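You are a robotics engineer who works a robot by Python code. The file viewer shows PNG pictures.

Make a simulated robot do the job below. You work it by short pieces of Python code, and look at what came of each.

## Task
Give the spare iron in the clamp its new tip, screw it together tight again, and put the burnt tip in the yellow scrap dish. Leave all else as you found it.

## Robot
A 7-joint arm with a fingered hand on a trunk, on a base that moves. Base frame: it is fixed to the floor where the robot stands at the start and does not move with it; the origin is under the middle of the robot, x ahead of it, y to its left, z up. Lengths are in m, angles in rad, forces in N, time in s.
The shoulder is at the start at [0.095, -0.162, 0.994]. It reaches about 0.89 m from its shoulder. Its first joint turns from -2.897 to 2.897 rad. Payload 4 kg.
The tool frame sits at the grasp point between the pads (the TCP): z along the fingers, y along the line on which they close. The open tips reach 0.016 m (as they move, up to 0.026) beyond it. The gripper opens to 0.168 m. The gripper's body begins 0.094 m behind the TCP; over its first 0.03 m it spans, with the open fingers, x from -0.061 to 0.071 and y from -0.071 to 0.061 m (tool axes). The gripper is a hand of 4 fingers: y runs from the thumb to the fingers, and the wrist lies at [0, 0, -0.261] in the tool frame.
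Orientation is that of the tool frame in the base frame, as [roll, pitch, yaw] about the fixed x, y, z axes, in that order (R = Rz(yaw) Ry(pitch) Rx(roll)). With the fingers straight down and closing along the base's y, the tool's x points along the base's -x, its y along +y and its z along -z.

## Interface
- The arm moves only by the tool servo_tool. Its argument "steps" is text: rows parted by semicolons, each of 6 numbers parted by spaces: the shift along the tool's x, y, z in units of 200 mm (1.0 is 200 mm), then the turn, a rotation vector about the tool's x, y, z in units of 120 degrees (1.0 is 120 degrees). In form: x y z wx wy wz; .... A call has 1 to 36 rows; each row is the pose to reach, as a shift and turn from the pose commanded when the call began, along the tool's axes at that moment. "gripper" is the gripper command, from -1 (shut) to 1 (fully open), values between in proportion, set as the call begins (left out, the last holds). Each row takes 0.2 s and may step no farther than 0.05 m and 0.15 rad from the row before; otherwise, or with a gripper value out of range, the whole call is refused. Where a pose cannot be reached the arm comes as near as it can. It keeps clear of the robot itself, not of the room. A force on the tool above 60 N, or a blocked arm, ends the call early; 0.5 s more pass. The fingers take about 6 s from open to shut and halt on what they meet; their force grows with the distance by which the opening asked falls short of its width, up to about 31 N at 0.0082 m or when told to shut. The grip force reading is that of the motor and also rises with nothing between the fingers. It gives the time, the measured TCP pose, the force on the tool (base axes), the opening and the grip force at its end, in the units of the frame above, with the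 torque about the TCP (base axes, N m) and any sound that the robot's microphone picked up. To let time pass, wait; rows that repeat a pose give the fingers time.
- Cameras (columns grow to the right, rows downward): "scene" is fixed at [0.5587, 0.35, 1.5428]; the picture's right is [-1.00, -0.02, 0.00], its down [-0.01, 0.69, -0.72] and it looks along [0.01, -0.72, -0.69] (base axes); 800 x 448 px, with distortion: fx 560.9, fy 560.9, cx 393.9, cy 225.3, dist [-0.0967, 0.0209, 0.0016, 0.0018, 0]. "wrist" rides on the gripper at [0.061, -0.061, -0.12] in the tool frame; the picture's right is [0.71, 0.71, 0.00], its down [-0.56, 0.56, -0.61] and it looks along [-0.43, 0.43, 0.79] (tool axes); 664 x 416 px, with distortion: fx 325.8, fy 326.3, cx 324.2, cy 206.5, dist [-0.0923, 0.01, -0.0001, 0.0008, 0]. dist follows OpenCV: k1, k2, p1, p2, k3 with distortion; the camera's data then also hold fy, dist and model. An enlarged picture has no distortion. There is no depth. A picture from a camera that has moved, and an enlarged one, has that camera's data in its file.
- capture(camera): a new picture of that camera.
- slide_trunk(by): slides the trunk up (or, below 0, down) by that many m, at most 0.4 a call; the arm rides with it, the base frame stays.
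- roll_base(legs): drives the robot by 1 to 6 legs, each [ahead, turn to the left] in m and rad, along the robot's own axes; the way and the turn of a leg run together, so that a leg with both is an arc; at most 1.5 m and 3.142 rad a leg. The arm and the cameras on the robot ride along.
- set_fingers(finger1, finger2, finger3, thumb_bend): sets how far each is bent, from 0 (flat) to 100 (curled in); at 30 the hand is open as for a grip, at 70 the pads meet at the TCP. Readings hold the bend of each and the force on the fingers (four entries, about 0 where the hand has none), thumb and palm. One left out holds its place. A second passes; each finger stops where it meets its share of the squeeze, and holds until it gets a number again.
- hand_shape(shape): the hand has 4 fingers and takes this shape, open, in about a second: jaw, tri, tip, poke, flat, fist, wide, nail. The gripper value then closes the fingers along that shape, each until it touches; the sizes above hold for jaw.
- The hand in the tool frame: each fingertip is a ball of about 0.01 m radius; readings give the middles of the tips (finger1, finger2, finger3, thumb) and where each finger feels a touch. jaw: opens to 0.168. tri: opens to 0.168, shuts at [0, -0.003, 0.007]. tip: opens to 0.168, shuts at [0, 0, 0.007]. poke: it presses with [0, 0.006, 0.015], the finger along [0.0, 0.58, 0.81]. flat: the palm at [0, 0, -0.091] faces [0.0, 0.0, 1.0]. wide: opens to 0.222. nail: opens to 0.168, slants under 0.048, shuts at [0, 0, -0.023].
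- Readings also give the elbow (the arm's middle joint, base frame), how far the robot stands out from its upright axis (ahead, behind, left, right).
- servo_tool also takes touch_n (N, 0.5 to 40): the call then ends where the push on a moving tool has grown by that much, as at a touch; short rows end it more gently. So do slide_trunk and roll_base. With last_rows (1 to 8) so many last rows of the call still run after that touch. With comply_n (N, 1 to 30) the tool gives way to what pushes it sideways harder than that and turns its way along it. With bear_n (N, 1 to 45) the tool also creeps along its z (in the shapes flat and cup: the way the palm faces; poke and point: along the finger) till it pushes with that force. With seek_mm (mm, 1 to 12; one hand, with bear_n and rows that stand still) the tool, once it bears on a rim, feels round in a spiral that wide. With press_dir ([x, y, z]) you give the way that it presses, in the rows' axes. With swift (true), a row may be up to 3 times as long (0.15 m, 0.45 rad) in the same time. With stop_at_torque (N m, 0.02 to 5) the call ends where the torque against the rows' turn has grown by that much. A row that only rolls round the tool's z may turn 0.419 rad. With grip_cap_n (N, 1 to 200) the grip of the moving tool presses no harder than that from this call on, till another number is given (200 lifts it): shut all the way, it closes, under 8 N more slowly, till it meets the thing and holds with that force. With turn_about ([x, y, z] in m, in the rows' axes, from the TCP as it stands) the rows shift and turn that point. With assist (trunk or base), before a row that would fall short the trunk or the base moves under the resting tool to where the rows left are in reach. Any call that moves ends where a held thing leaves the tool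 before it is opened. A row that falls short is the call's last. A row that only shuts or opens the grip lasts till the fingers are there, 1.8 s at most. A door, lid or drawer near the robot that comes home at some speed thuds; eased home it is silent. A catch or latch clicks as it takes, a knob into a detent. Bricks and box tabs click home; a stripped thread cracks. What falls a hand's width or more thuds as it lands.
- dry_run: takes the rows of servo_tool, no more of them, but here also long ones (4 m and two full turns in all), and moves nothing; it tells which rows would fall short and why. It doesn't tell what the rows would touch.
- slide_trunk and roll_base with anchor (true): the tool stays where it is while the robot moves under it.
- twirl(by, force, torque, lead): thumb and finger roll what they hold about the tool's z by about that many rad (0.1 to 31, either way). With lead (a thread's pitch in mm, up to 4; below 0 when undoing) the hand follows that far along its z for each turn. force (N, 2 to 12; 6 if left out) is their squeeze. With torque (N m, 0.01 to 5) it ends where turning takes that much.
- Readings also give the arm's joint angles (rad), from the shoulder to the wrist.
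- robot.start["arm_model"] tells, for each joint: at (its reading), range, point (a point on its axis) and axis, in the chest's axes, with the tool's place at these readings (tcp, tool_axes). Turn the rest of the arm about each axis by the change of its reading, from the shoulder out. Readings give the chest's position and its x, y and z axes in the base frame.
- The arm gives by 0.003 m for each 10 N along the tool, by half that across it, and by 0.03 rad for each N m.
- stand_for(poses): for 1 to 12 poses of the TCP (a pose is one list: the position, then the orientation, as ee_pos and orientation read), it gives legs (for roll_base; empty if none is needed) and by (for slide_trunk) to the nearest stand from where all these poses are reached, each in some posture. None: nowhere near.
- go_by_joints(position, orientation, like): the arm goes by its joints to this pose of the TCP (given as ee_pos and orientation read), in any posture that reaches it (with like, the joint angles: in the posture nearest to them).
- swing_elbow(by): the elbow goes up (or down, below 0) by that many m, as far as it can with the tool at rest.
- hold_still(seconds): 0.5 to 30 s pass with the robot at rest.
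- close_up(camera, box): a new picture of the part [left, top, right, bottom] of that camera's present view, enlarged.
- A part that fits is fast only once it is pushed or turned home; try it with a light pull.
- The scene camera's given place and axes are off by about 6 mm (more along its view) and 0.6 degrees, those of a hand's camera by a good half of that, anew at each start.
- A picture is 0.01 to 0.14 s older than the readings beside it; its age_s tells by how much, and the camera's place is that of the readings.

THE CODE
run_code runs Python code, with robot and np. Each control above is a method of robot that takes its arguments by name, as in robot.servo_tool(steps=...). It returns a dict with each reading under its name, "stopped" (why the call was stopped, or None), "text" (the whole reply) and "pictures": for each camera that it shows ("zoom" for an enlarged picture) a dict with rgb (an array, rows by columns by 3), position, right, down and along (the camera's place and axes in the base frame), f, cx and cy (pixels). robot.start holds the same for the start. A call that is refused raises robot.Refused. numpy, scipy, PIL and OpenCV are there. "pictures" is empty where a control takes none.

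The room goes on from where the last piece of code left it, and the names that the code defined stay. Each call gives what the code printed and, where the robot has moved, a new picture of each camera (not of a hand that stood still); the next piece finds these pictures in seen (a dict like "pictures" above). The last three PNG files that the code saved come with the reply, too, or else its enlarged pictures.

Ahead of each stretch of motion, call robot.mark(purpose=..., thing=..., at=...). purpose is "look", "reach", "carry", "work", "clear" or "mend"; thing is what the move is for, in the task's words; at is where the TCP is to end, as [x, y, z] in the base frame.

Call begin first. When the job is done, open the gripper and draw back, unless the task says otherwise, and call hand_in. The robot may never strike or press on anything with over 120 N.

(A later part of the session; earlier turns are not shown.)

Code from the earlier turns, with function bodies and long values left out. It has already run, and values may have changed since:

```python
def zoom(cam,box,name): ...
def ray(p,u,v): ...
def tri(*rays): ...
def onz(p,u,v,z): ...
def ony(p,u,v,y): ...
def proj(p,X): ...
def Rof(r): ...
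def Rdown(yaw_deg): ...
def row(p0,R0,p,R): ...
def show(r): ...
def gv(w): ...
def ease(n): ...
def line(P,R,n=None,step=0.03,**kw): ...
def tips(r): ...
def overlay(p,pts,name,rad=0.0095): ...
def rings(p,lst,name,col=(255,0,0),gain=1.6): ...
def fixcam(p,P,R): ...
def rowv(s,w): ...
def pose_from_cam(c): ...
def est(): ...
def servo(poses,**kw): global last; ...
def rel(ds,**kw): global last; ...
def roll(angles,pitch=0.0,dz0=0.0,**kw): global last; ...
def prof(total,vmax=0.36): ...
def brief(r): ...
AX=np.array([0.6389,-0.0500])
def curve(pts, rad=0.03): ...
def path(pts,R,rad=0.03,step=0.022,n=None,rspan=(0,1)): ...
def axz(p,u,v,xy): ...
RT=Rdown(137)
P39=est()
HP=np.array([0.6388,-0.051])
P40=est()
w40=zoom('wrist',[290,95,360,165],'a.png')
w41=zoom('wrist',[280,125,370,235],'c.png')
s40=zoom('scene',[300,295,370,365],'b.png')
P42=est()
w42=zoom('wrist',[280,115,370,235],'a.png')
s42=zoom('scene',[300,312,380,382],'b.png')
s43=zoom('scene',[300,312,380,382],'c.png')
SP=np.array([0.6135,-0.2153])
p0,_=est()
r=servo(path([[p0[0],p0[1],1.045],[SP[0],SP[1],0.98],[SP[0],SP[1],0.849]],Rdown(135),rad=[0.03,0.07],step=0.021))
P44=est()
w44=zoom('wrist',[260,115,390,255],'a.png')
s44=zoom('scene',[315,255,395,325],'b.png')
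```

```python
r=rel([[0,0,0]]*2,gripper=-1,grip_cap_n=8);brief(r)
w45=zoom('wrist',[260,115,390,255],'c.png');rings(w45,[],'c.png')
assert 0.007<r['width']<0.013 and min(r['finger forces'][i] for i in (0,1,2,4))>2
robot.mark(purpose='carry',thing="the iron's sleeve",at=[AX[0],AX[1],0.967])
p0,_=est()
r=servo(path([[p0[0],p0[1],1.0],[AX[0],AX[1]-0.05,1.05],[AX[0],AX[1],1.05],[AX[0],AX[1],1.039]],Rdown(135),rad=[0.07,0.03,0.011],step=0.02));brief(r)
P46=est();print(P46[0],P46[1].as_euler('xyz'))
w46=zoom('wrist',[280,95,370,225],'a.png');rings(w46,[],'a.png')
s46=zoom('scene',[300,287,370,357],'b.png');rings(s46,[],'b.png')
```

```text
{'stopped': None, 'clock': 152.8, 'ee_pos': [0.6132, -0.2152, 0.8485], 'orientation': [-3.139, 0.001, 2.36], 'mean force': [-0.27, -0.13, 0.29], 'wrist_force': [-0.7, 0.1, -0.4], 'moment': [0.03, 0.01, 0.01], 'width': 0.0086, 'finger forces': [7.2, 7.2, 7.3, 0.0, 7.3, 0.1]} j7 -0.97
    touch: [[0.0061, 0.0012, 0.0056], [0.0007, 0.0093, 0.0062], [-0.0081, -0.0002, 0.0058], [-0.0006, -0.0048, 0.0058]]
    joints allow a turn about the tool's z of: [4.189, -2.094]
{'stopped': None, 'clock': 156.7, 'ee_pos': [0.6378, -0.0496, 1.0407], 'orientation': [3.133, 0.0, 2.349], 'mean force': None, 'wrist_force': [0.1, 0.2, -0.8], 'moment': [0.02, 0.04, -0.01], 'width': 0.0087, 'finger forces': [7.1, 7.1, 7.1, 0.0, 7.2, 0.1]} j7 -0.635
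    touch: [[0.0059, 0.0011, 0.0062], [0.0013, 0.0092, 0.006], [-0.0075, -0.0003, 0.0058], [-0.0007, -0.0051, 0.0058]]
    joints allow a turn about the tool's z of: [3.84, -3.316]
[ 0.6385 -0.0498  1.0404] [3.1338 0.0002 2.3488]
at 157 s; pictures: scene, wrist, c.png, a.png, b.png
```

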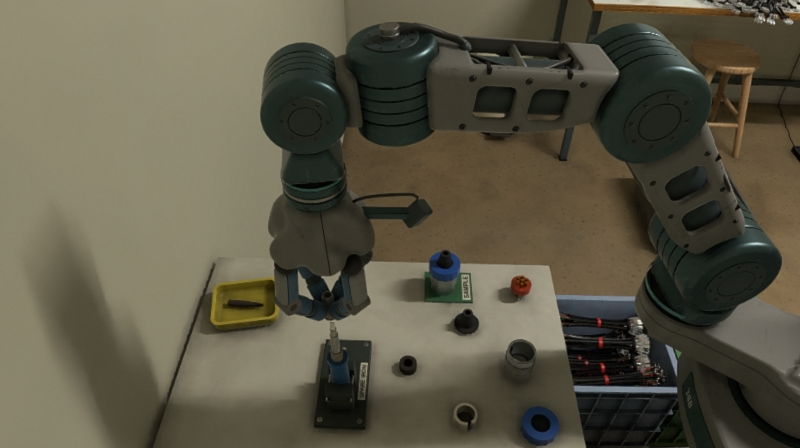

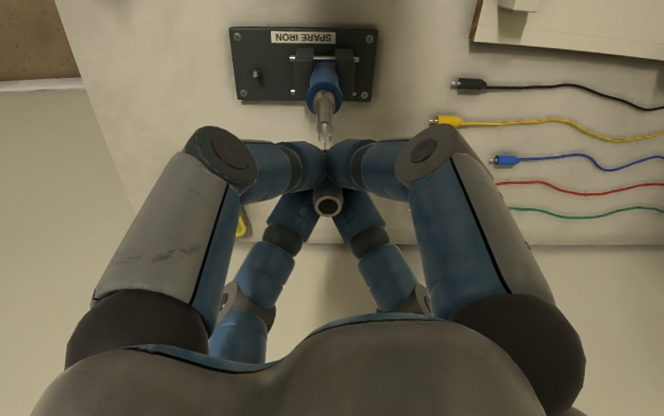

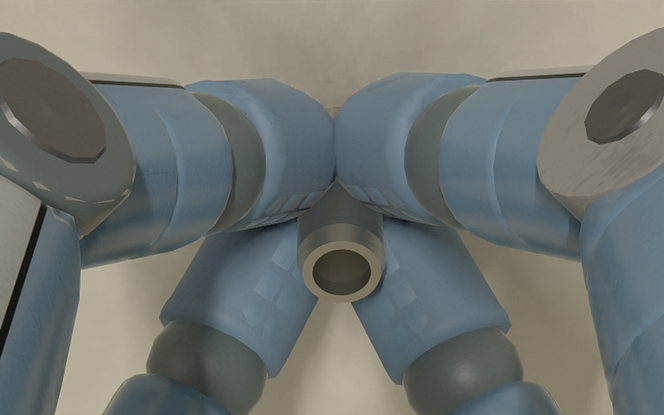

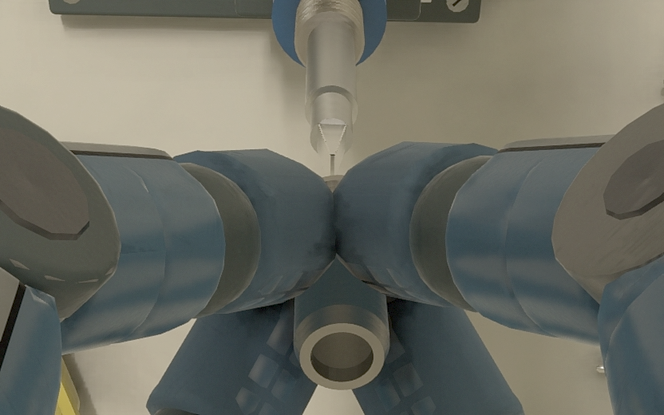

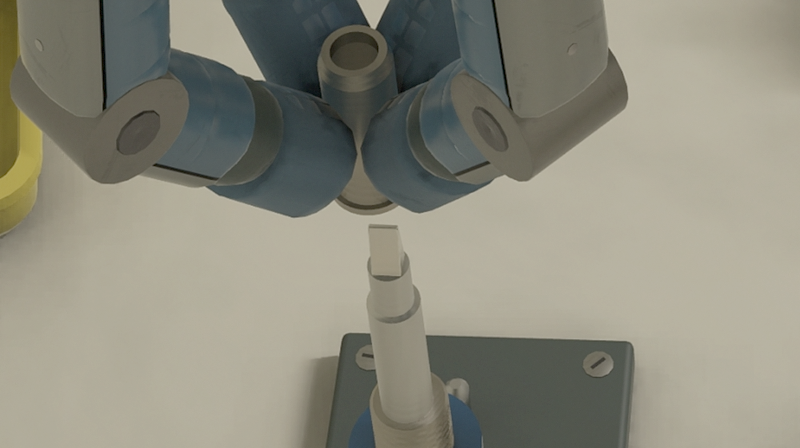

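```python
c46=fixcam(w46,*P46)
print('sleeve top',tri(ray(c46,342,357),ray(s46,354,50)))
print('sleeve bot',tri(ray(c46,339,214),ray(s46,367,177)))
print('apex',tri(ray(c46,333,167),ray(s46,383,227)))
print('shoulder',tri(ray(c46,331,108),ray(s46,394,300)))
print('boss',tri(ray(c46,331,36),ray(s46,409,406)))
ST=tri(ray(c46,342,357),ray(s46,354,50))[0]
w47=zoom('wrist',[300,120,350,170],'a.png');s47=zoom('scene',[310,287,355,335],'b.png')
L=[(ST[0],ST[1],ST[2],0.0056),(ST[0],ST[1],ST[2]-0.038,0.0075)]
rings(fixcam(w47,*P46),L,'a.png');rings(s47,L,'b.png');rings(c46,L,'c.png')
```

```text
sleeve top (array([ 0.6404, -0.0482,  1.0477]), [0.00025084003176963565, 0.0002508400317695604])
sleeve bot (array([ 0.6406, -0.0484,  1.0096]), [0.000917292780870463, 0.0009172927808703848])
apex (array([ 0.6394, -0.049 ,  0.994 ]), [0.00027085530385940034, 0.0002708553038597328])
shoulder (array([ 0.639 , -0.0492,  0.9701]), [0.0003038782711156893, 0.0003038782711157991])
boss (array([ 0.6386, -0.049 ,  0.9339]), [0.00047378547395006117, 0.0004737854739500287])
at 157 s; pictures: a.png, b.png, c.png
```

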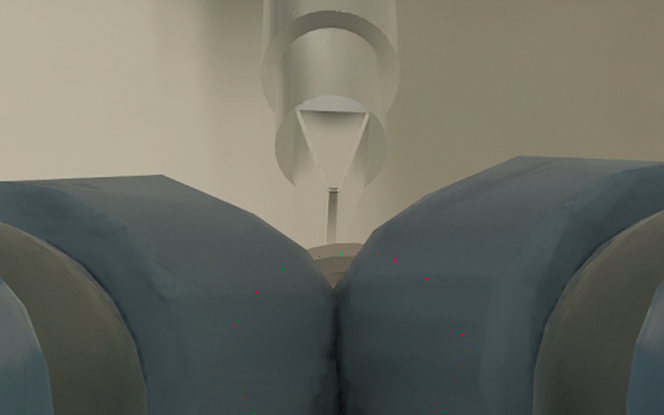

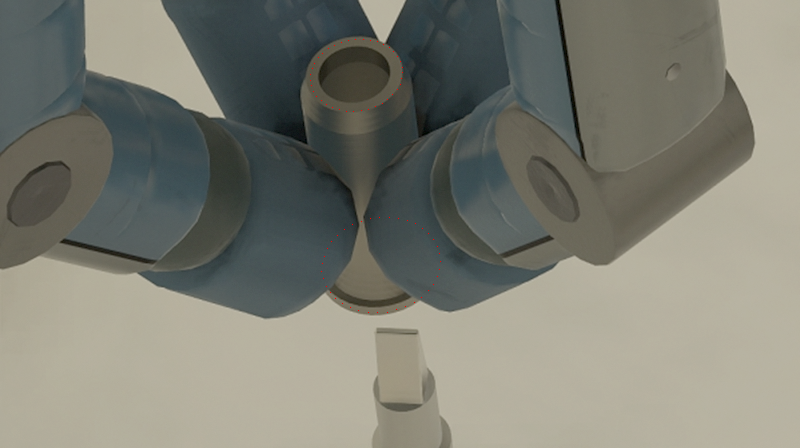

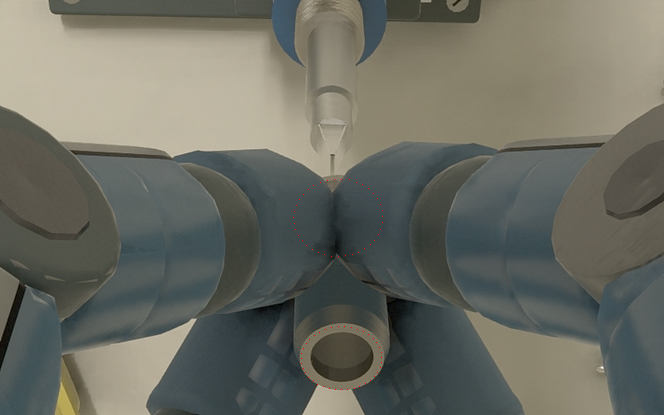

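```python
zs=(0.003,0.008,0.013,0.018,0.023,0.027,0.031,0.035,0.038,0.041,0.044,0.048,0.053,0.058,0.062,0.066,0.069,0.072,0.074,0.0755,0.077,0.0785)
r=rel([[-0.0016*min(1,z/0.008),-0.0008*min(1,z/0.008),-z] for z in zs],touch_n=2);brief(r)
P48=est();print(P48[0])
w48=zoom('wrist',[260,115,390,255],'a.png');rings(w48,[],'a.png')
s48=zoom('scene',[300,312,380,382],'b.png');rings(s48,[],'b.png')
```

```text
{'stopped': "stopped in row 21: the force on the tool changed by as much as was asked; the commanded pose now lies on the row's line, as far along as the tool got", 'clock': 161.4, 'ee_pos': [0.6369, -0.0514, 0.9656], 'orientation': [3.132, 0.002, 2.349], 'mean force': None, 'wrist_force': [-0.3, 0.6, 0.8], 'moment': [0.04, -0.01, -0.04], 'width': 0.0087, 'finger forces': [7.3, 7.1, 7.2, 0.1, 6.8, 0.0]} j7 -0.648
    touch: [[0.0061, 0.001, 0.006], [0.0012, 0.0084, 0.0061], [-0.0071, 0.0005, 0.0067], [-0.0013, -0.0049, 0.0069]]
    joints allow a turn about the tool's z of: [3.84, -2.269]
    stopped in row 21: the force on the tool changed by as much as was asked; the commanded pose now lies on the row's line, as far along as the tool got
[ 0.6376 -0.0517  0.9651]
at 161 s; pictures: scene, wrist, a.png, b.png
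```

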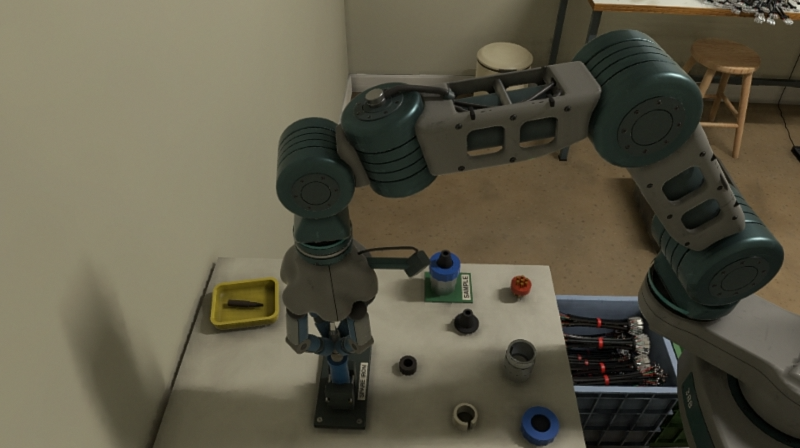

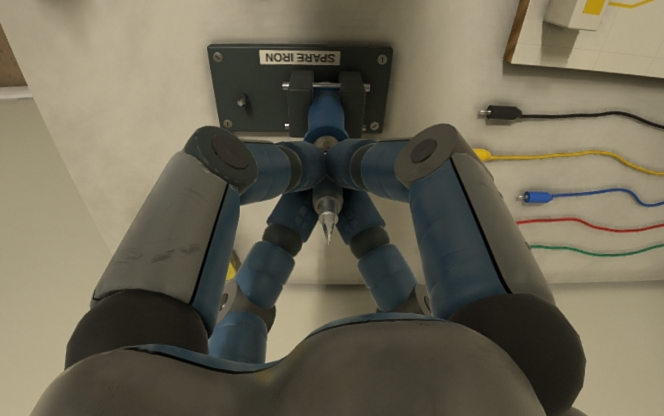

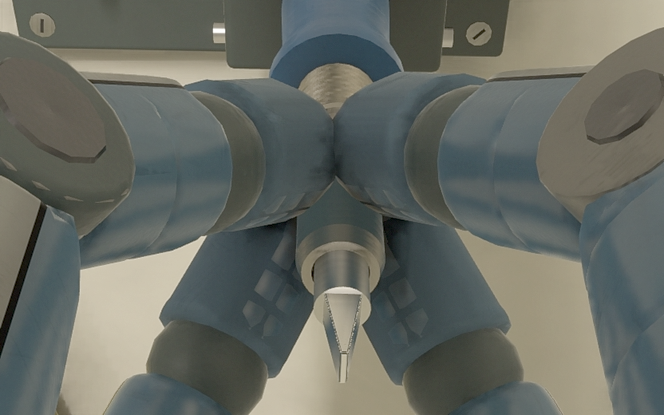

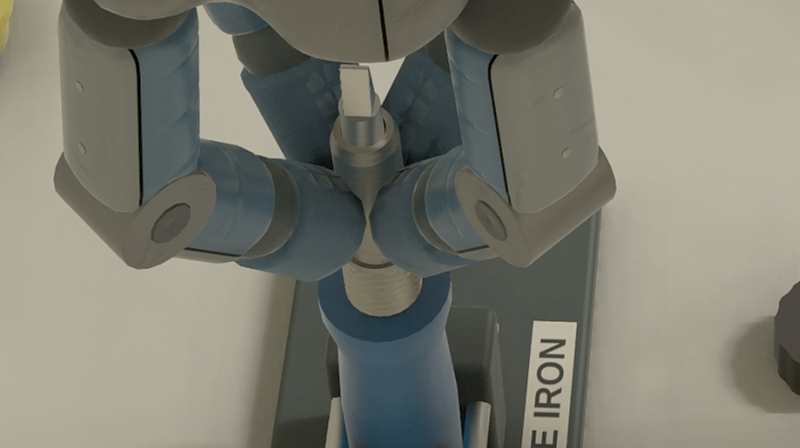

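```python
robot.mark(purpose='clear',thing="the iron's sleeve",at=[0.638,-0.051,0.965])
r=rel([[0,0,0]],gripper=gv(0.038));brief(r)
s49=zoom('scene',[300,312,380,382],'c.png');rings(s49,[],'c.png')
assert r['width']>0.03
NP=np.array([0.5475,-0.0979])
robot.mark(purpose='reach',thing="the iron's nut",at=[NP[0],NP[1],0.837])
p0,_=est()
r=servo(path([[p0[0],p0[1],1.035],[NP[0],NP[1],1.035],[NP[0],NP[1],0.844]],Rdown(225),rad=[0.025,0.04],step=0.018,rspan=(0.15,0.9)));brief(r)
P50=est();print(P50[0],P50[1].as_euler('xyz'))
w50=zoom('wrist',[260,125,390,245],'a.png');rings(fixcam(w50,*P50),[(P50[0][0],P50[0][1],0.8319,0.013),(P50[0][0],P50[0][1],0.8319,0.007)],'a.png')
s50=zoom('scene',[360,325,440,395],'b.png');rings(s50,[],'b.png')
```

```text
{'stopped': None, 'clock': 162.6, 'ee_pos': [0.6369, -0.0514, 0.9653], 'orientation': [3.133, 0.002, 2.349], 'mean force': [0.04, 0.01, 0.31], 'wrist_force': [0.0, 0.0, -0.3], 'moment': [-0.03, 0.02, 0.0], 'width': 0.0383, 'finger forces': [0.0, 0.0, 0.1, 0.1, 0.0, 0.1]} j7 -0.648
    joints allow a turn about the tool's z of: [3.84, -2.269]
{'stopped': None, 'clock': 167.5, 'ee_pos': [0.5469, -0.097, 0.8454], 'orientation': [3.141, -0.005, -2.358], 'mean force': None, 'wrist_force': [0.5, 0.2, -0.9], 'moment': [-0.01, -0.01, 0.01], 'width': 0.0383, 'finger forces': [0.1, 0.0, 0.0, 0.0, 0.0, 0.0]} j7 -2.244
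    joints allow a turn about the tool's z of: [5.411, -0.698]
[ 0.5474 -0.098   0.8457] [ 3.1406 -0.0054 -2.3571]
at 168 s; pictures: scene, wrist, c.png, a.png, b.png
```

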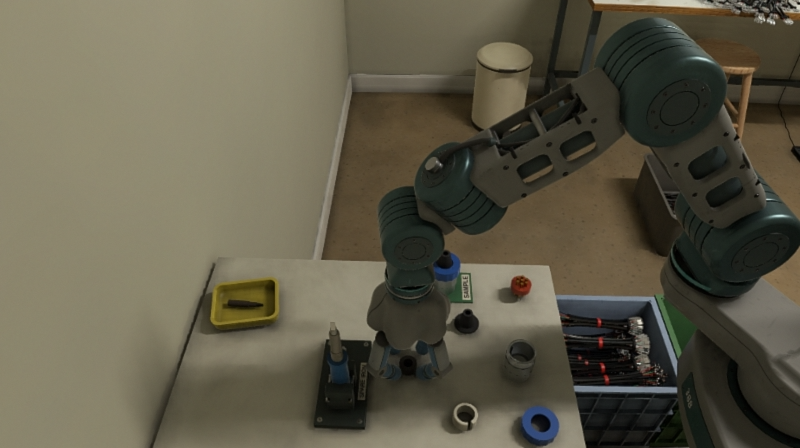

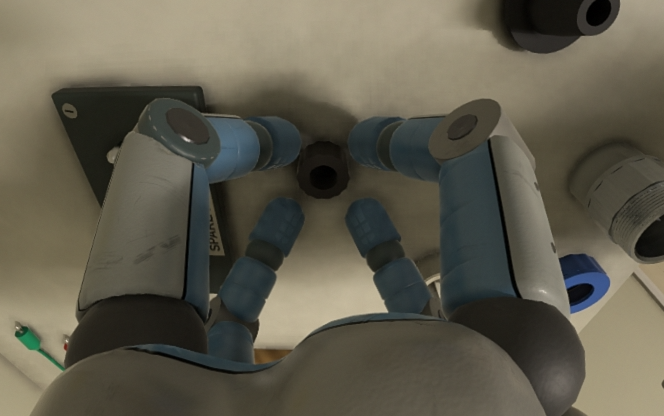

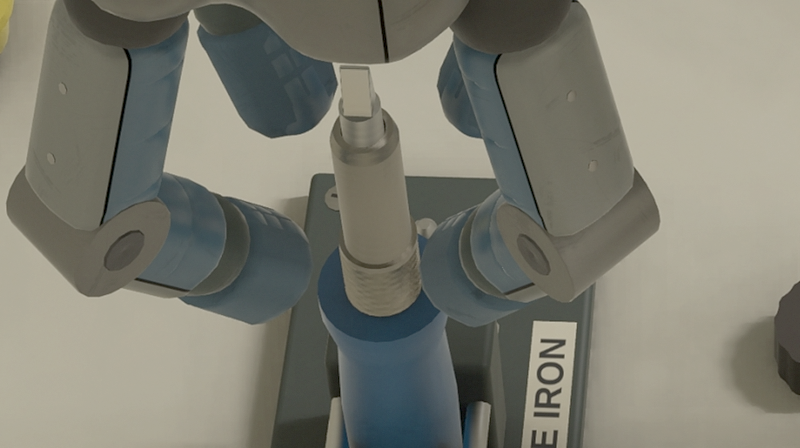

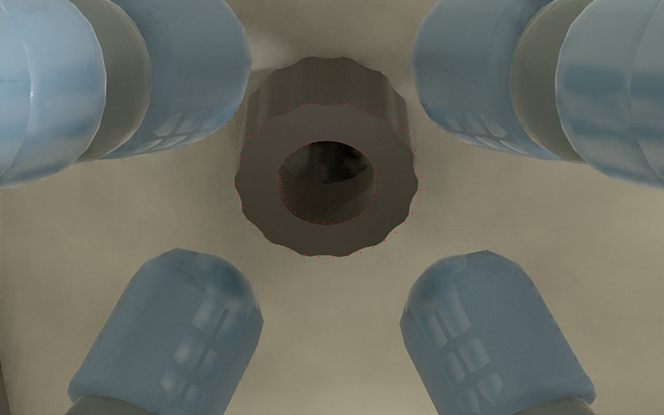

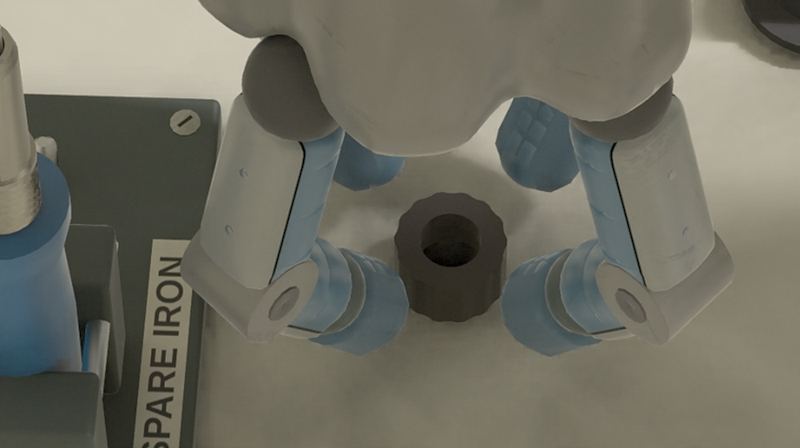

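```python
r=rel([[0.0006,0,-z] for z in (0.003,0.005,0.0065,0.0075,0.0085,0.0095,0.0105,0.0115)],touch_n=2.5,gripper=gv(0.033));brief(r)
P51=est();print(P51[0])
r=rel([[0,0,0]]*2,gripper=-1,grip_cap_n=6);brief(r);print(r['fingertips'])
P52=est();print(P52[0])
w52=zoom('wrist',[260,125,390,245],'a.png');rings(w52,[],'a.png')
s52=zoom('scene',[360,325,440,395],'b.png');rings(s52,[],'b.png')
```

```text
{'stopped': "stopped in row 8: the force on the tool changed by as much as was asked; the commanded pose now lies on the row's line, as far along as the tool got", 'clock': 169.6, 'ee_pos': [0.5464, -0.0983, 0.8383], 'orientation': [3.141, -0.005, -2.358], 'mean force': None, 'wrist_force': [0.6, 0.8, 1.6], 'moment': [0.0, -0.01, 0.0], 'width': 0.0327, 'finger forces': [0.3, 0.0, 0.1, 0.1, 0.5, 0.1]} j7 -2.244
    touch: [-, -, -, [-0.004, -0.0266, 0.0182]]
    joints allow a turn about the tool's z of: [5.411, -0.698]
    stopped in row 8: the force on the tool changed by as much as was asked; the commanded pose now lies on the row's line, as far along as the tool got
[ 0.5471 -0.0986  0.8381]
{'stopped': None, 'clock': 170.9, 'ee_pos': [0.5464, -0.0982, 0.8379], 'orientation': [3.141, -0.005, -2.358], 'mean force': [0.07, -0.33, 0.99], 'wrist_force': [0.2, -0.6, 0.6], 'moment': [0.0, 0.01, 0.02], 'width': 0.0227, 'finger forces': [5.6, 4.8, 5.4, 0.0, 5.5, 0.0]} j7 -2.244
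    touch: [[0.0119, -0.0011, 0.0057], [-0.0027, 0.0143, 0.0063], [-0.0129, 0.0012, 0.0065], [0.0009, -0.0129, 0.0059]]
    joints allow a turn about the tool's z of: [5.411, -0.698]
[[0.019, -0.0004, 0.0061], [0.0004, 0.0207, 0.0057], [-0.0212, 0.0002, 0.0062], [-0.0002, -0.0196, 0.0061]]
[ 0.5471 -0.0985  0.8377]
at 171 s; pictures: scene, wrist, a.png, b.png
```

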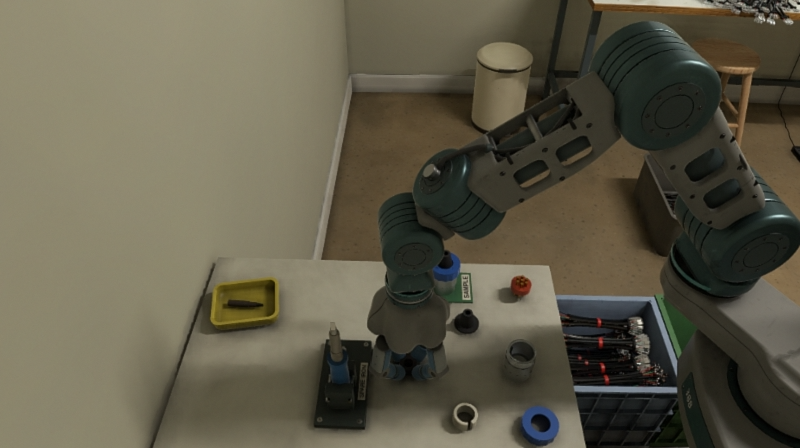

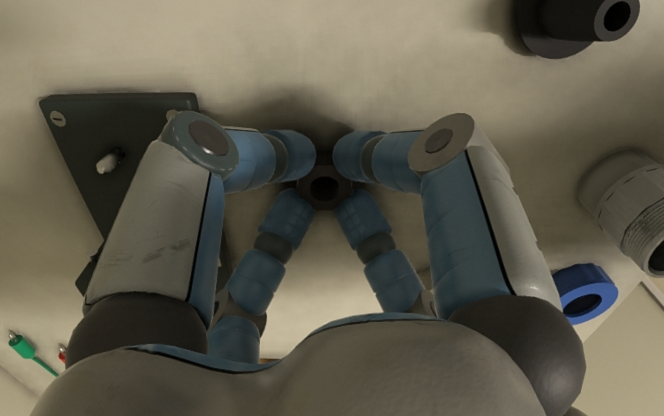

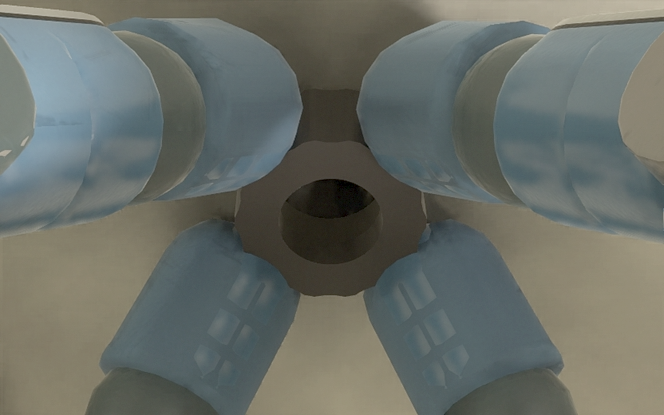

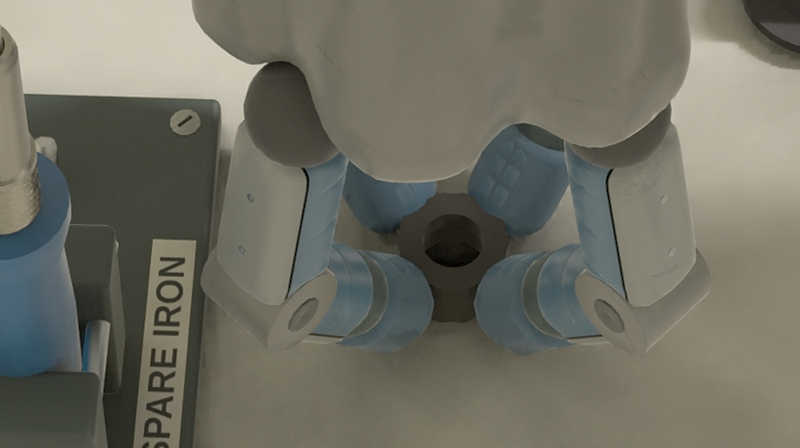

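```python
robot.mark(purpose='carry',thing="the iron's nut",at=[AX[0],AX[1],0.95])
r=rel([[0,0,z] for z in (0.002,0.007,0.014,0.02)]);brief(r);print(r['fingertips'])
w53=zoom('wrist',[260,125,390,245],'a.png');rings(w53,[],'a.png')
s53=zoom('scene',[360,325,440,395],'b.png');rings(s53,[],'b.png')
```

```text
{'stopped': None, 'clock': 172.1, 'ee_pos': [0.5469, -0.098, 0.8576], 'orientation': [-3.14, -0.005, -2.358], 'mean force': None, 'wrist_force': [-0.1, -0.1, -0.1], 'moment': [0.02, 0.01, 0.01], 'width': 0.0228, 'finger forces': [5.2, 4.8, 5.3, 0.1, 5.6, 0.0]} j7 -2.244
    touch: [[0.0121, -0.0007, 0.0062], [-0.002, 0.0139, 0.0064], [-0.0131, 0.0014, 0.0059], [-0.0003, -0.0126, 0.006]]
    joints allow a turn about the tool's z of: [5.411, -0.698]
[[0.019, -0.0004, 0.0061], [0.0004, 0.0207, 0.0057], [-0.0194, 0.0005, 0.0058], [-0.0002, -0.0196, 0.0061]]
at 172 s; pictures: scene, wrist, a.png, b.png
```

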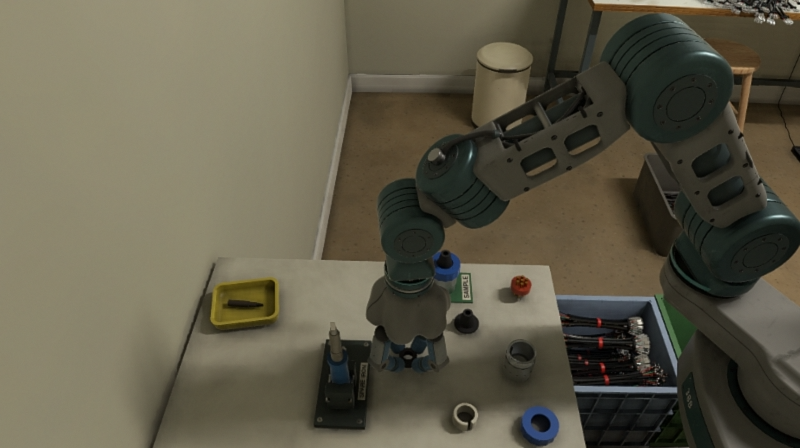

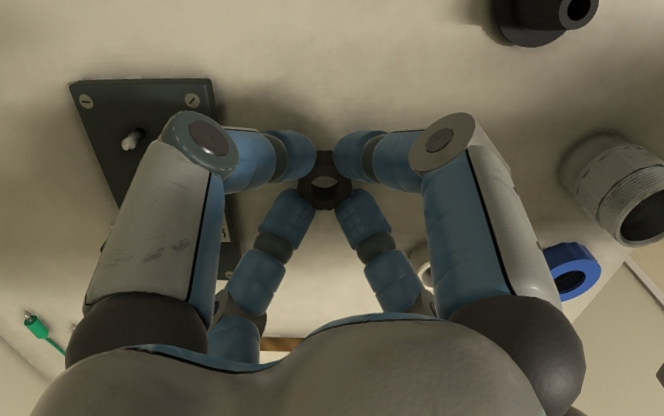

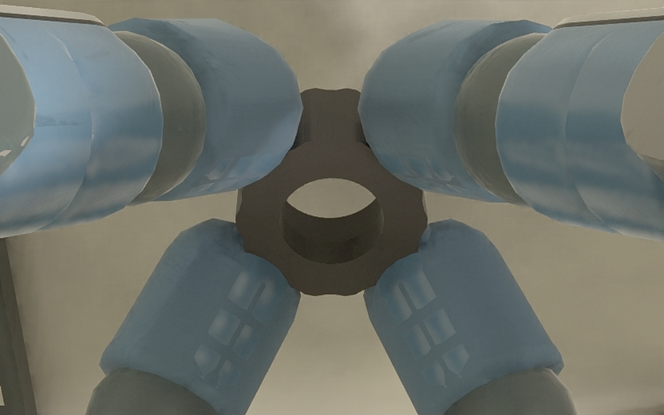

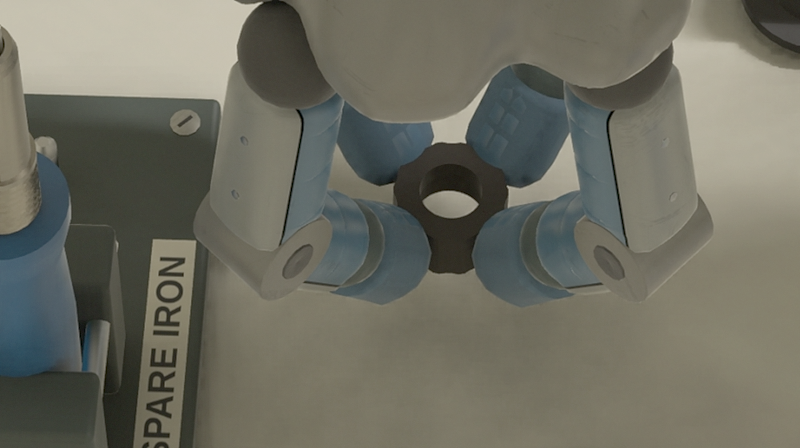

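```python
p0,_=est()
r=servo(path([[p0[0],p0[1],1.035],[AX[0],AX[1],1.035],[AX[0],AX[1],1.012]],Rdown(225),rad=[0.04,0.018],step=0.017));brief(r)
P54=est();print(P54[0],P54[1].as_euler('xyz'))
w54=zoom('wrist',[270,105,380,225],'a.png');rings(w54,[],'a.png')
s54=zoom('scene',[300,297,370,367],'b.png');rings(s54,[],'b.png')
```

```text
{'stopped': None, 'clock': 176.0, 'ee_pos': [0.6385, -0.0491, 1.0115], 'orientation': [-3.138, -0.001, -2.349], 'mean force': None, 'wrist_force': [0.0, 0.5, -0.4], 'moment': [0.05, 0.0, -0.05], 'width': 0.0224, 'finger forces': [4.7, 5.1, 4.9, 0.0, 5.3, 0.0]} j7 -2.253
    touch: [[0.0117, -0.0013, 0.0055], [-0.0017, 0.0136, 0.0054], [-0.0131, 0.0007, 0.0055], [-0.0003, -0.0122, 0.0064]]
    joints allow a turn about the tool's z of: [5.411, -1.92]
[ 0.639  -0.0491  1.0112] [-3.1388 -0.0008 -2.3492]
at 176 s; pictures: scene, wrist, a.png, b.png
```

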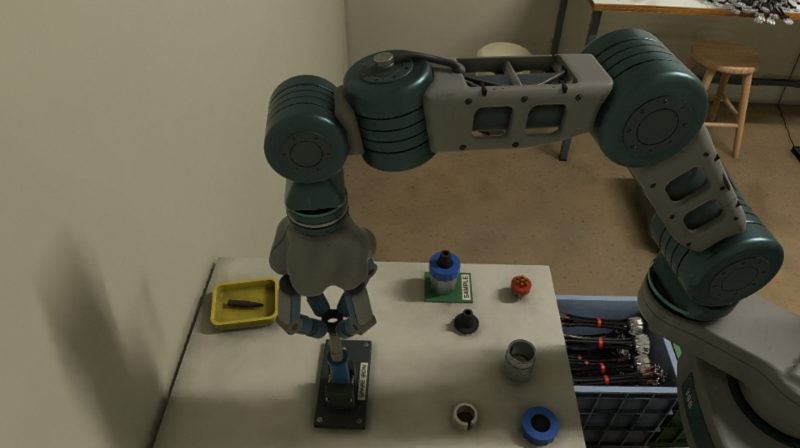

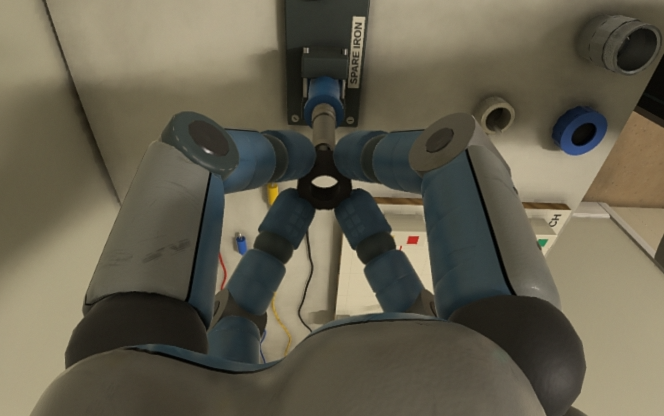

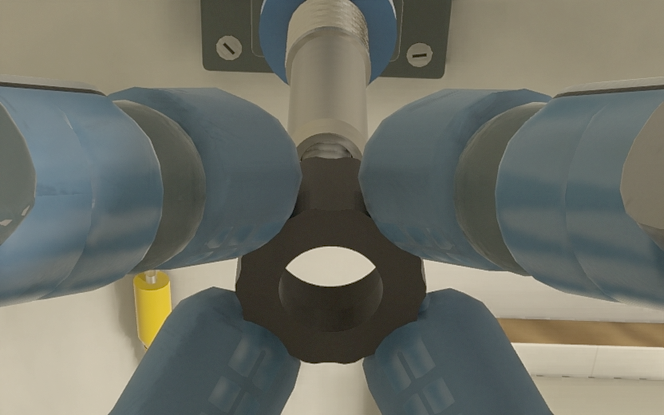

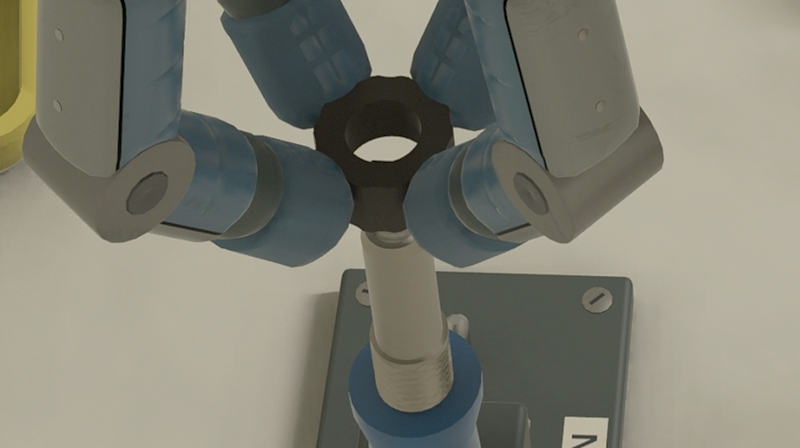

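```python
c54=fixcam(w54,*P54)
N,e=tri(ray(c54,331,289),ray(s54,384,131));print('nut top',N,e)
L=[(N[0],N[1],N[2],0.007),(AX[0],AX[1],0.9355,0.0076),(AX[0],AX[1],0.9735,0.0055),(AX[0],AX[1],0.918,0.0076)]
w55=zoom('wrist',[295,90,355,160],'a.png');rings(fixcam(w55,*P54),L,'a.png')
s55=zoom('scene',[315,308,360,368],'b.png');rings(s55,L,'b.png')
rings(s49,L,'c.png')
```

```text
nut top [ 0.6386 -0.0483  1.0054] [0.00011259713592177192, 0.00011259713592163263]
at 176 s; pictures: a.png, b.png, c.png
```

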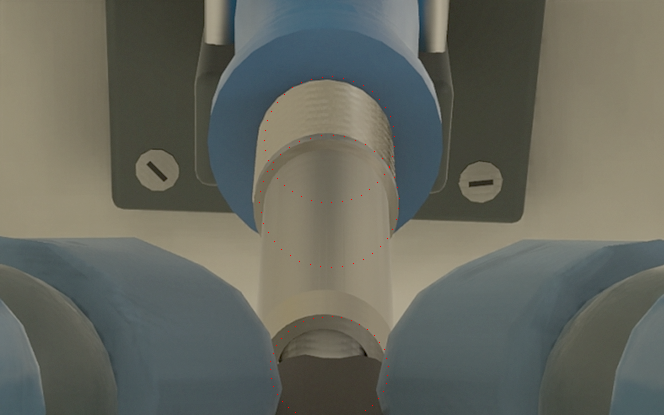

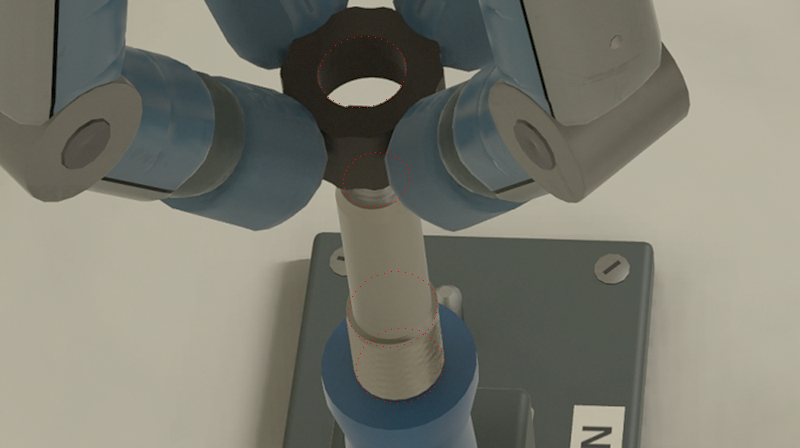

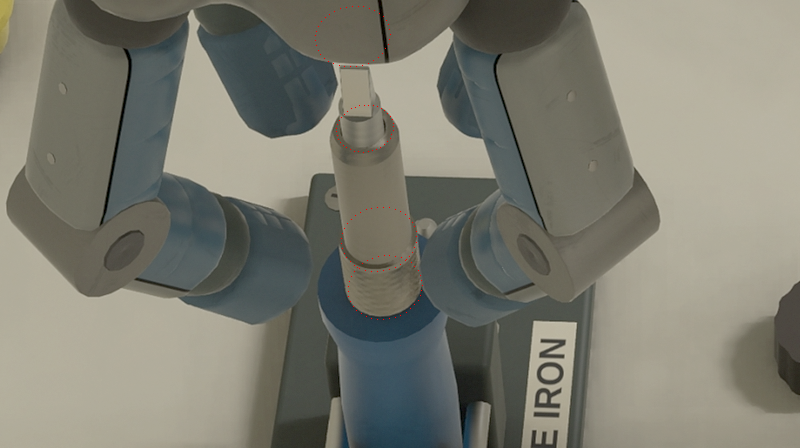

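```python
zs=(0.003,0.008,0.012,0.015,0.018,0.021,0.024,0.028,0.033,0.038,0.043,0.048,0.051,0.0535,0.0555,0.057,0.0585,0.060,0.0615,0.063,0.0645)
r=rel([[0.0005*min(1,z/0.008),-0.0014*min(1,z/0.008),-z] for z in zs],touch_n=2);brief(r)
P56=est();print(P56[0],P56[1].as_euler('xyz'))
w56=zoom('wrist',[260,125,390,295],'a.png');rings(w56,[],'a.png')
s56=zoom('scene',[300,312,380,382],'b.png');rings(s56,[(0.6392,-0.0497,0.945,0.0132)],'b.png')
```

```text
{'stopped': "stopped in row 20: the force on the tool changed by as much as was asked; the commanded pose now lies on the row's line, as far along as the tool got", 'clock': 180.6, 'ee_pos': [0.6381, -0.0498, 0.9509], 'orientation': [-3.138, -0.003, -2.349], 'mean force': None, 'wrist_force': [0.7, -0.7, 1.8], 'moment': [0.01, -0.03, -0.01], 'width': 0.022, 'finger forces': [4.8, 5.7, 5.6, 0.1, 5.4, 0.0]} j7 -2.227
    touch: [[0.0124, -0.0011, 0.0073], [-0.0018, 0.0121, 0.0061], [-0.0137, 0.0009, 0.0057], [0.0019, -0.0133, 0.006]]
    joints allow a turn about the tool's z of: [5.411, -0.698]
    stopped in row 20: the force on the tool changed by as much as was asked; the commanded pose now lies on the row's line, as far along as the tool got
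[ 0.6384 -0.0503  0.9512] [-3.1379 -0.002  -2.349 ]
at 181 s; pictures: scene, wrist, a.png, b.png
```

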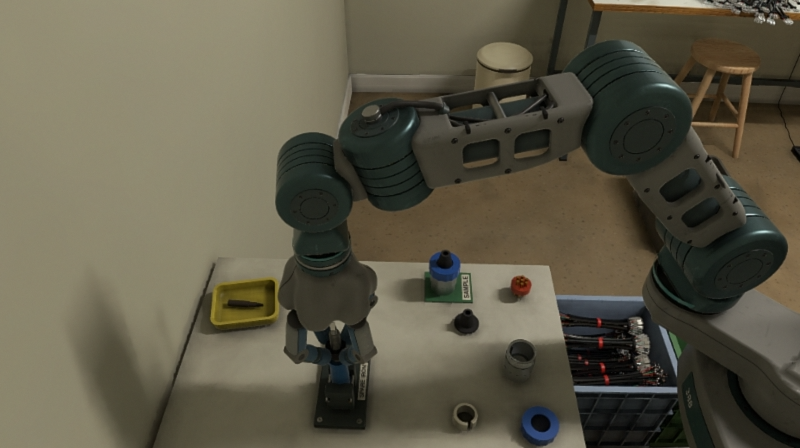

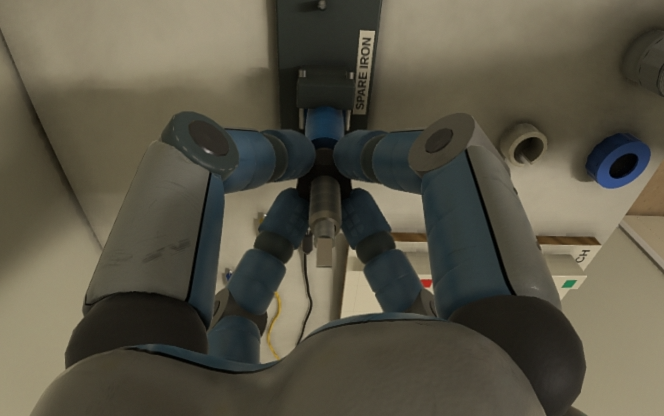

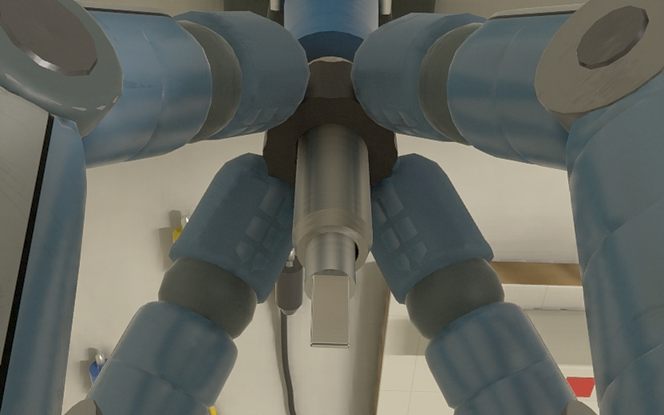

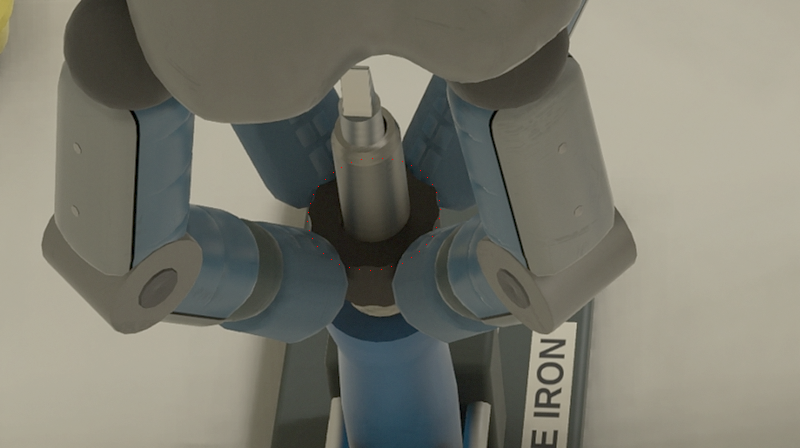

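```python
robot.mark(purpose='work',thing="the spare iron's nut",at=[AX[0],AX[1],0.941])
a=prof(5.0,0.3)
r=roll(a+[a[-1]],bear_n=3,stop_at_torque=0.25);brief(r)
P57=est();print(P57[0],P57[1].as_euler('xyz'))
w57=zoom('wrist',[260,125,390,295],'a.png');rings(w57,[],'a.png')
s57=zoom('scene',[300,312,380,382],'b.png');rings(s57,[(0.6392,-0.0497,0.945,0.0132)],'b.png')
```

```text
{'stopped': None, 'clock': 185.2, 'ee_pos': [0.6396, -0.0499, 0.9497], 'orientation': [-3.14, 0.001, -1.075], 'mean force': None, 'wrist_force': [3.4, 0.6, 2.5], 'moment': [0.0, -0.02, 0.03], 'width': 0.0225, 'finger forces': [5.1, 4.7, 5.2, 0.0, 5.8, 0.1]} j7 2.618
    touch: [[0.0128, -0.0017, 0.006], [-0.0017, 0.013, 0.0063], [-0.0136, 0.001, 0.0054], [-0.0004, -0.0132, 0.0074]]
    joints allow a turn about the tool's z of: [0.524, -5.76]
[ 0.6399 -0.0504  0.95  ] [-3.1398  0.0018 -1.0746]
at 185 s; pictures: scene, wrist, a.png, b.png
```

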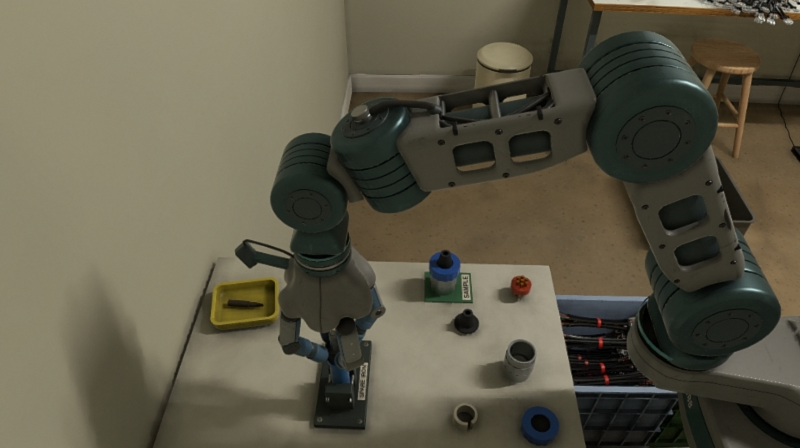

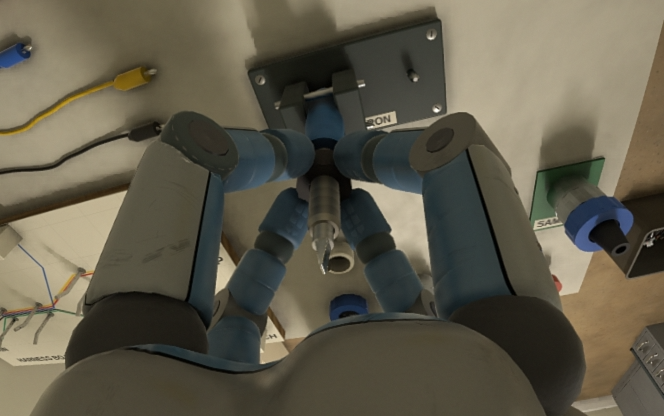

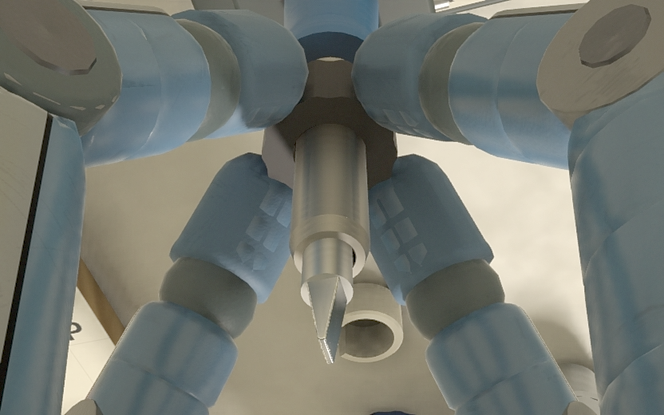

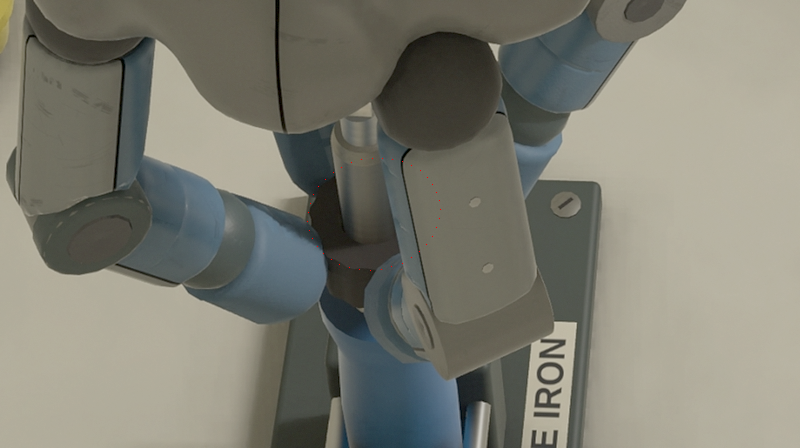

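```python
r=roll([0]+prof(-5.4,0.41),gripper=gv(0.038));brief(r)
P58=est();print(P58[0])
s58=zoom('scene',[300,312,380,382],'c.png');rings(s58,[(0.6392,-0.0497,0.945,0.0132)],'c.png')
r=rel([[0.0003,0,-0.003]]+[[0.0003,0,-0.0052]]*6,gripper=-1,grip_cap_n=14);brief(r)
assert r['stopped'] is None and 0.018<r['width']<0.027
a=prof(5.4)
r=roll(a+[a[-1]]*2,pitch=0.0012,stop_at_torque=0.25);brief(r)
P59=est();print(P59[0])
w59=zoom('wrist',[260,125,390,295],'a.png');rings(w59,[],'a.png')
s59=zoom('scene',[300,312,380,382],'b.png');rings(s59,[(0.6392,-0.0497,0.945,0.0132)],'b.png')
```

```text
{'stopped': None, 'clock': 190.0, 'ee_pos': [0.6381, -0.0503, 0.9491], 'orientation': [3.138, -0.003, -1.954], 'mean force': None, 'wrist_force': [-0.8, -0.7, -1.1], 'moment': [0.03, -0.02, 0.03], 'width': 0.0384, 'finger forces': [0.1, 0.0, 0.0, 0.0, 0.0, 0.0]} j7 -2.63
    joints allow a turn about the tool's z of: [5.76, -0.349]
[ 0.6386 -0.0509  0.949 ]
{'stopped': None, 'clock': 191.4, 'ee_pos': [0.6381, -0.0503, 0.9433], 'orientation': [3.135, -0.001, -1.956], 'mean force': [0.04, 0.03, 0.42], 'wrist_force': [0.2, 0.7, 0.1], 'moment': [0.02, 0.02, 0.0], 'width': 0.0225, 'finger forces': [12.4, 13.4, 12.3, 0.1, 12.6, 0.1]} j7 -2.625
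    touch: [[0.0122, 0.0007, 0.006], [0.001, 0.0127, 0.0066], [-0.0123, -0.0007, 0.0064], [-0.0008, -0.0132, 0.0053]]
    joints allow a turn about the tool's z of: [5.76, -0.349]
{'stopped': None, 'clock': 195.5, 'ee_pos': [0.6383, -0.0492, 0.9426], 'orientation': [-3.142, 0.005, -1.071], 'mean force': [1.08, -0.23, 0.6], 'wrist_force': [1.4, 0.0, -0.2], 'moment': [-0.01, 0.0, 0.02], 'width': 0.0224, 'finger forces': [13.0, 13.5, 12.8, 0.0, 13.2, 0.0]} j7 2.611
    touch: [[0.0115, 0.0006, 0.0061], [0.0017, 0.0116, 0.0063], [-0.0127, -0.0015, 0.0061], [-0.0012, -0.0132, 0.0063]]
    joints allow a turn about the tool's z of: [0.524, -5.76]
[ 0.6396 -0.05    0.9427]
at 196 s; pictures: scene, wrist, c.png, a.png, b.png
```

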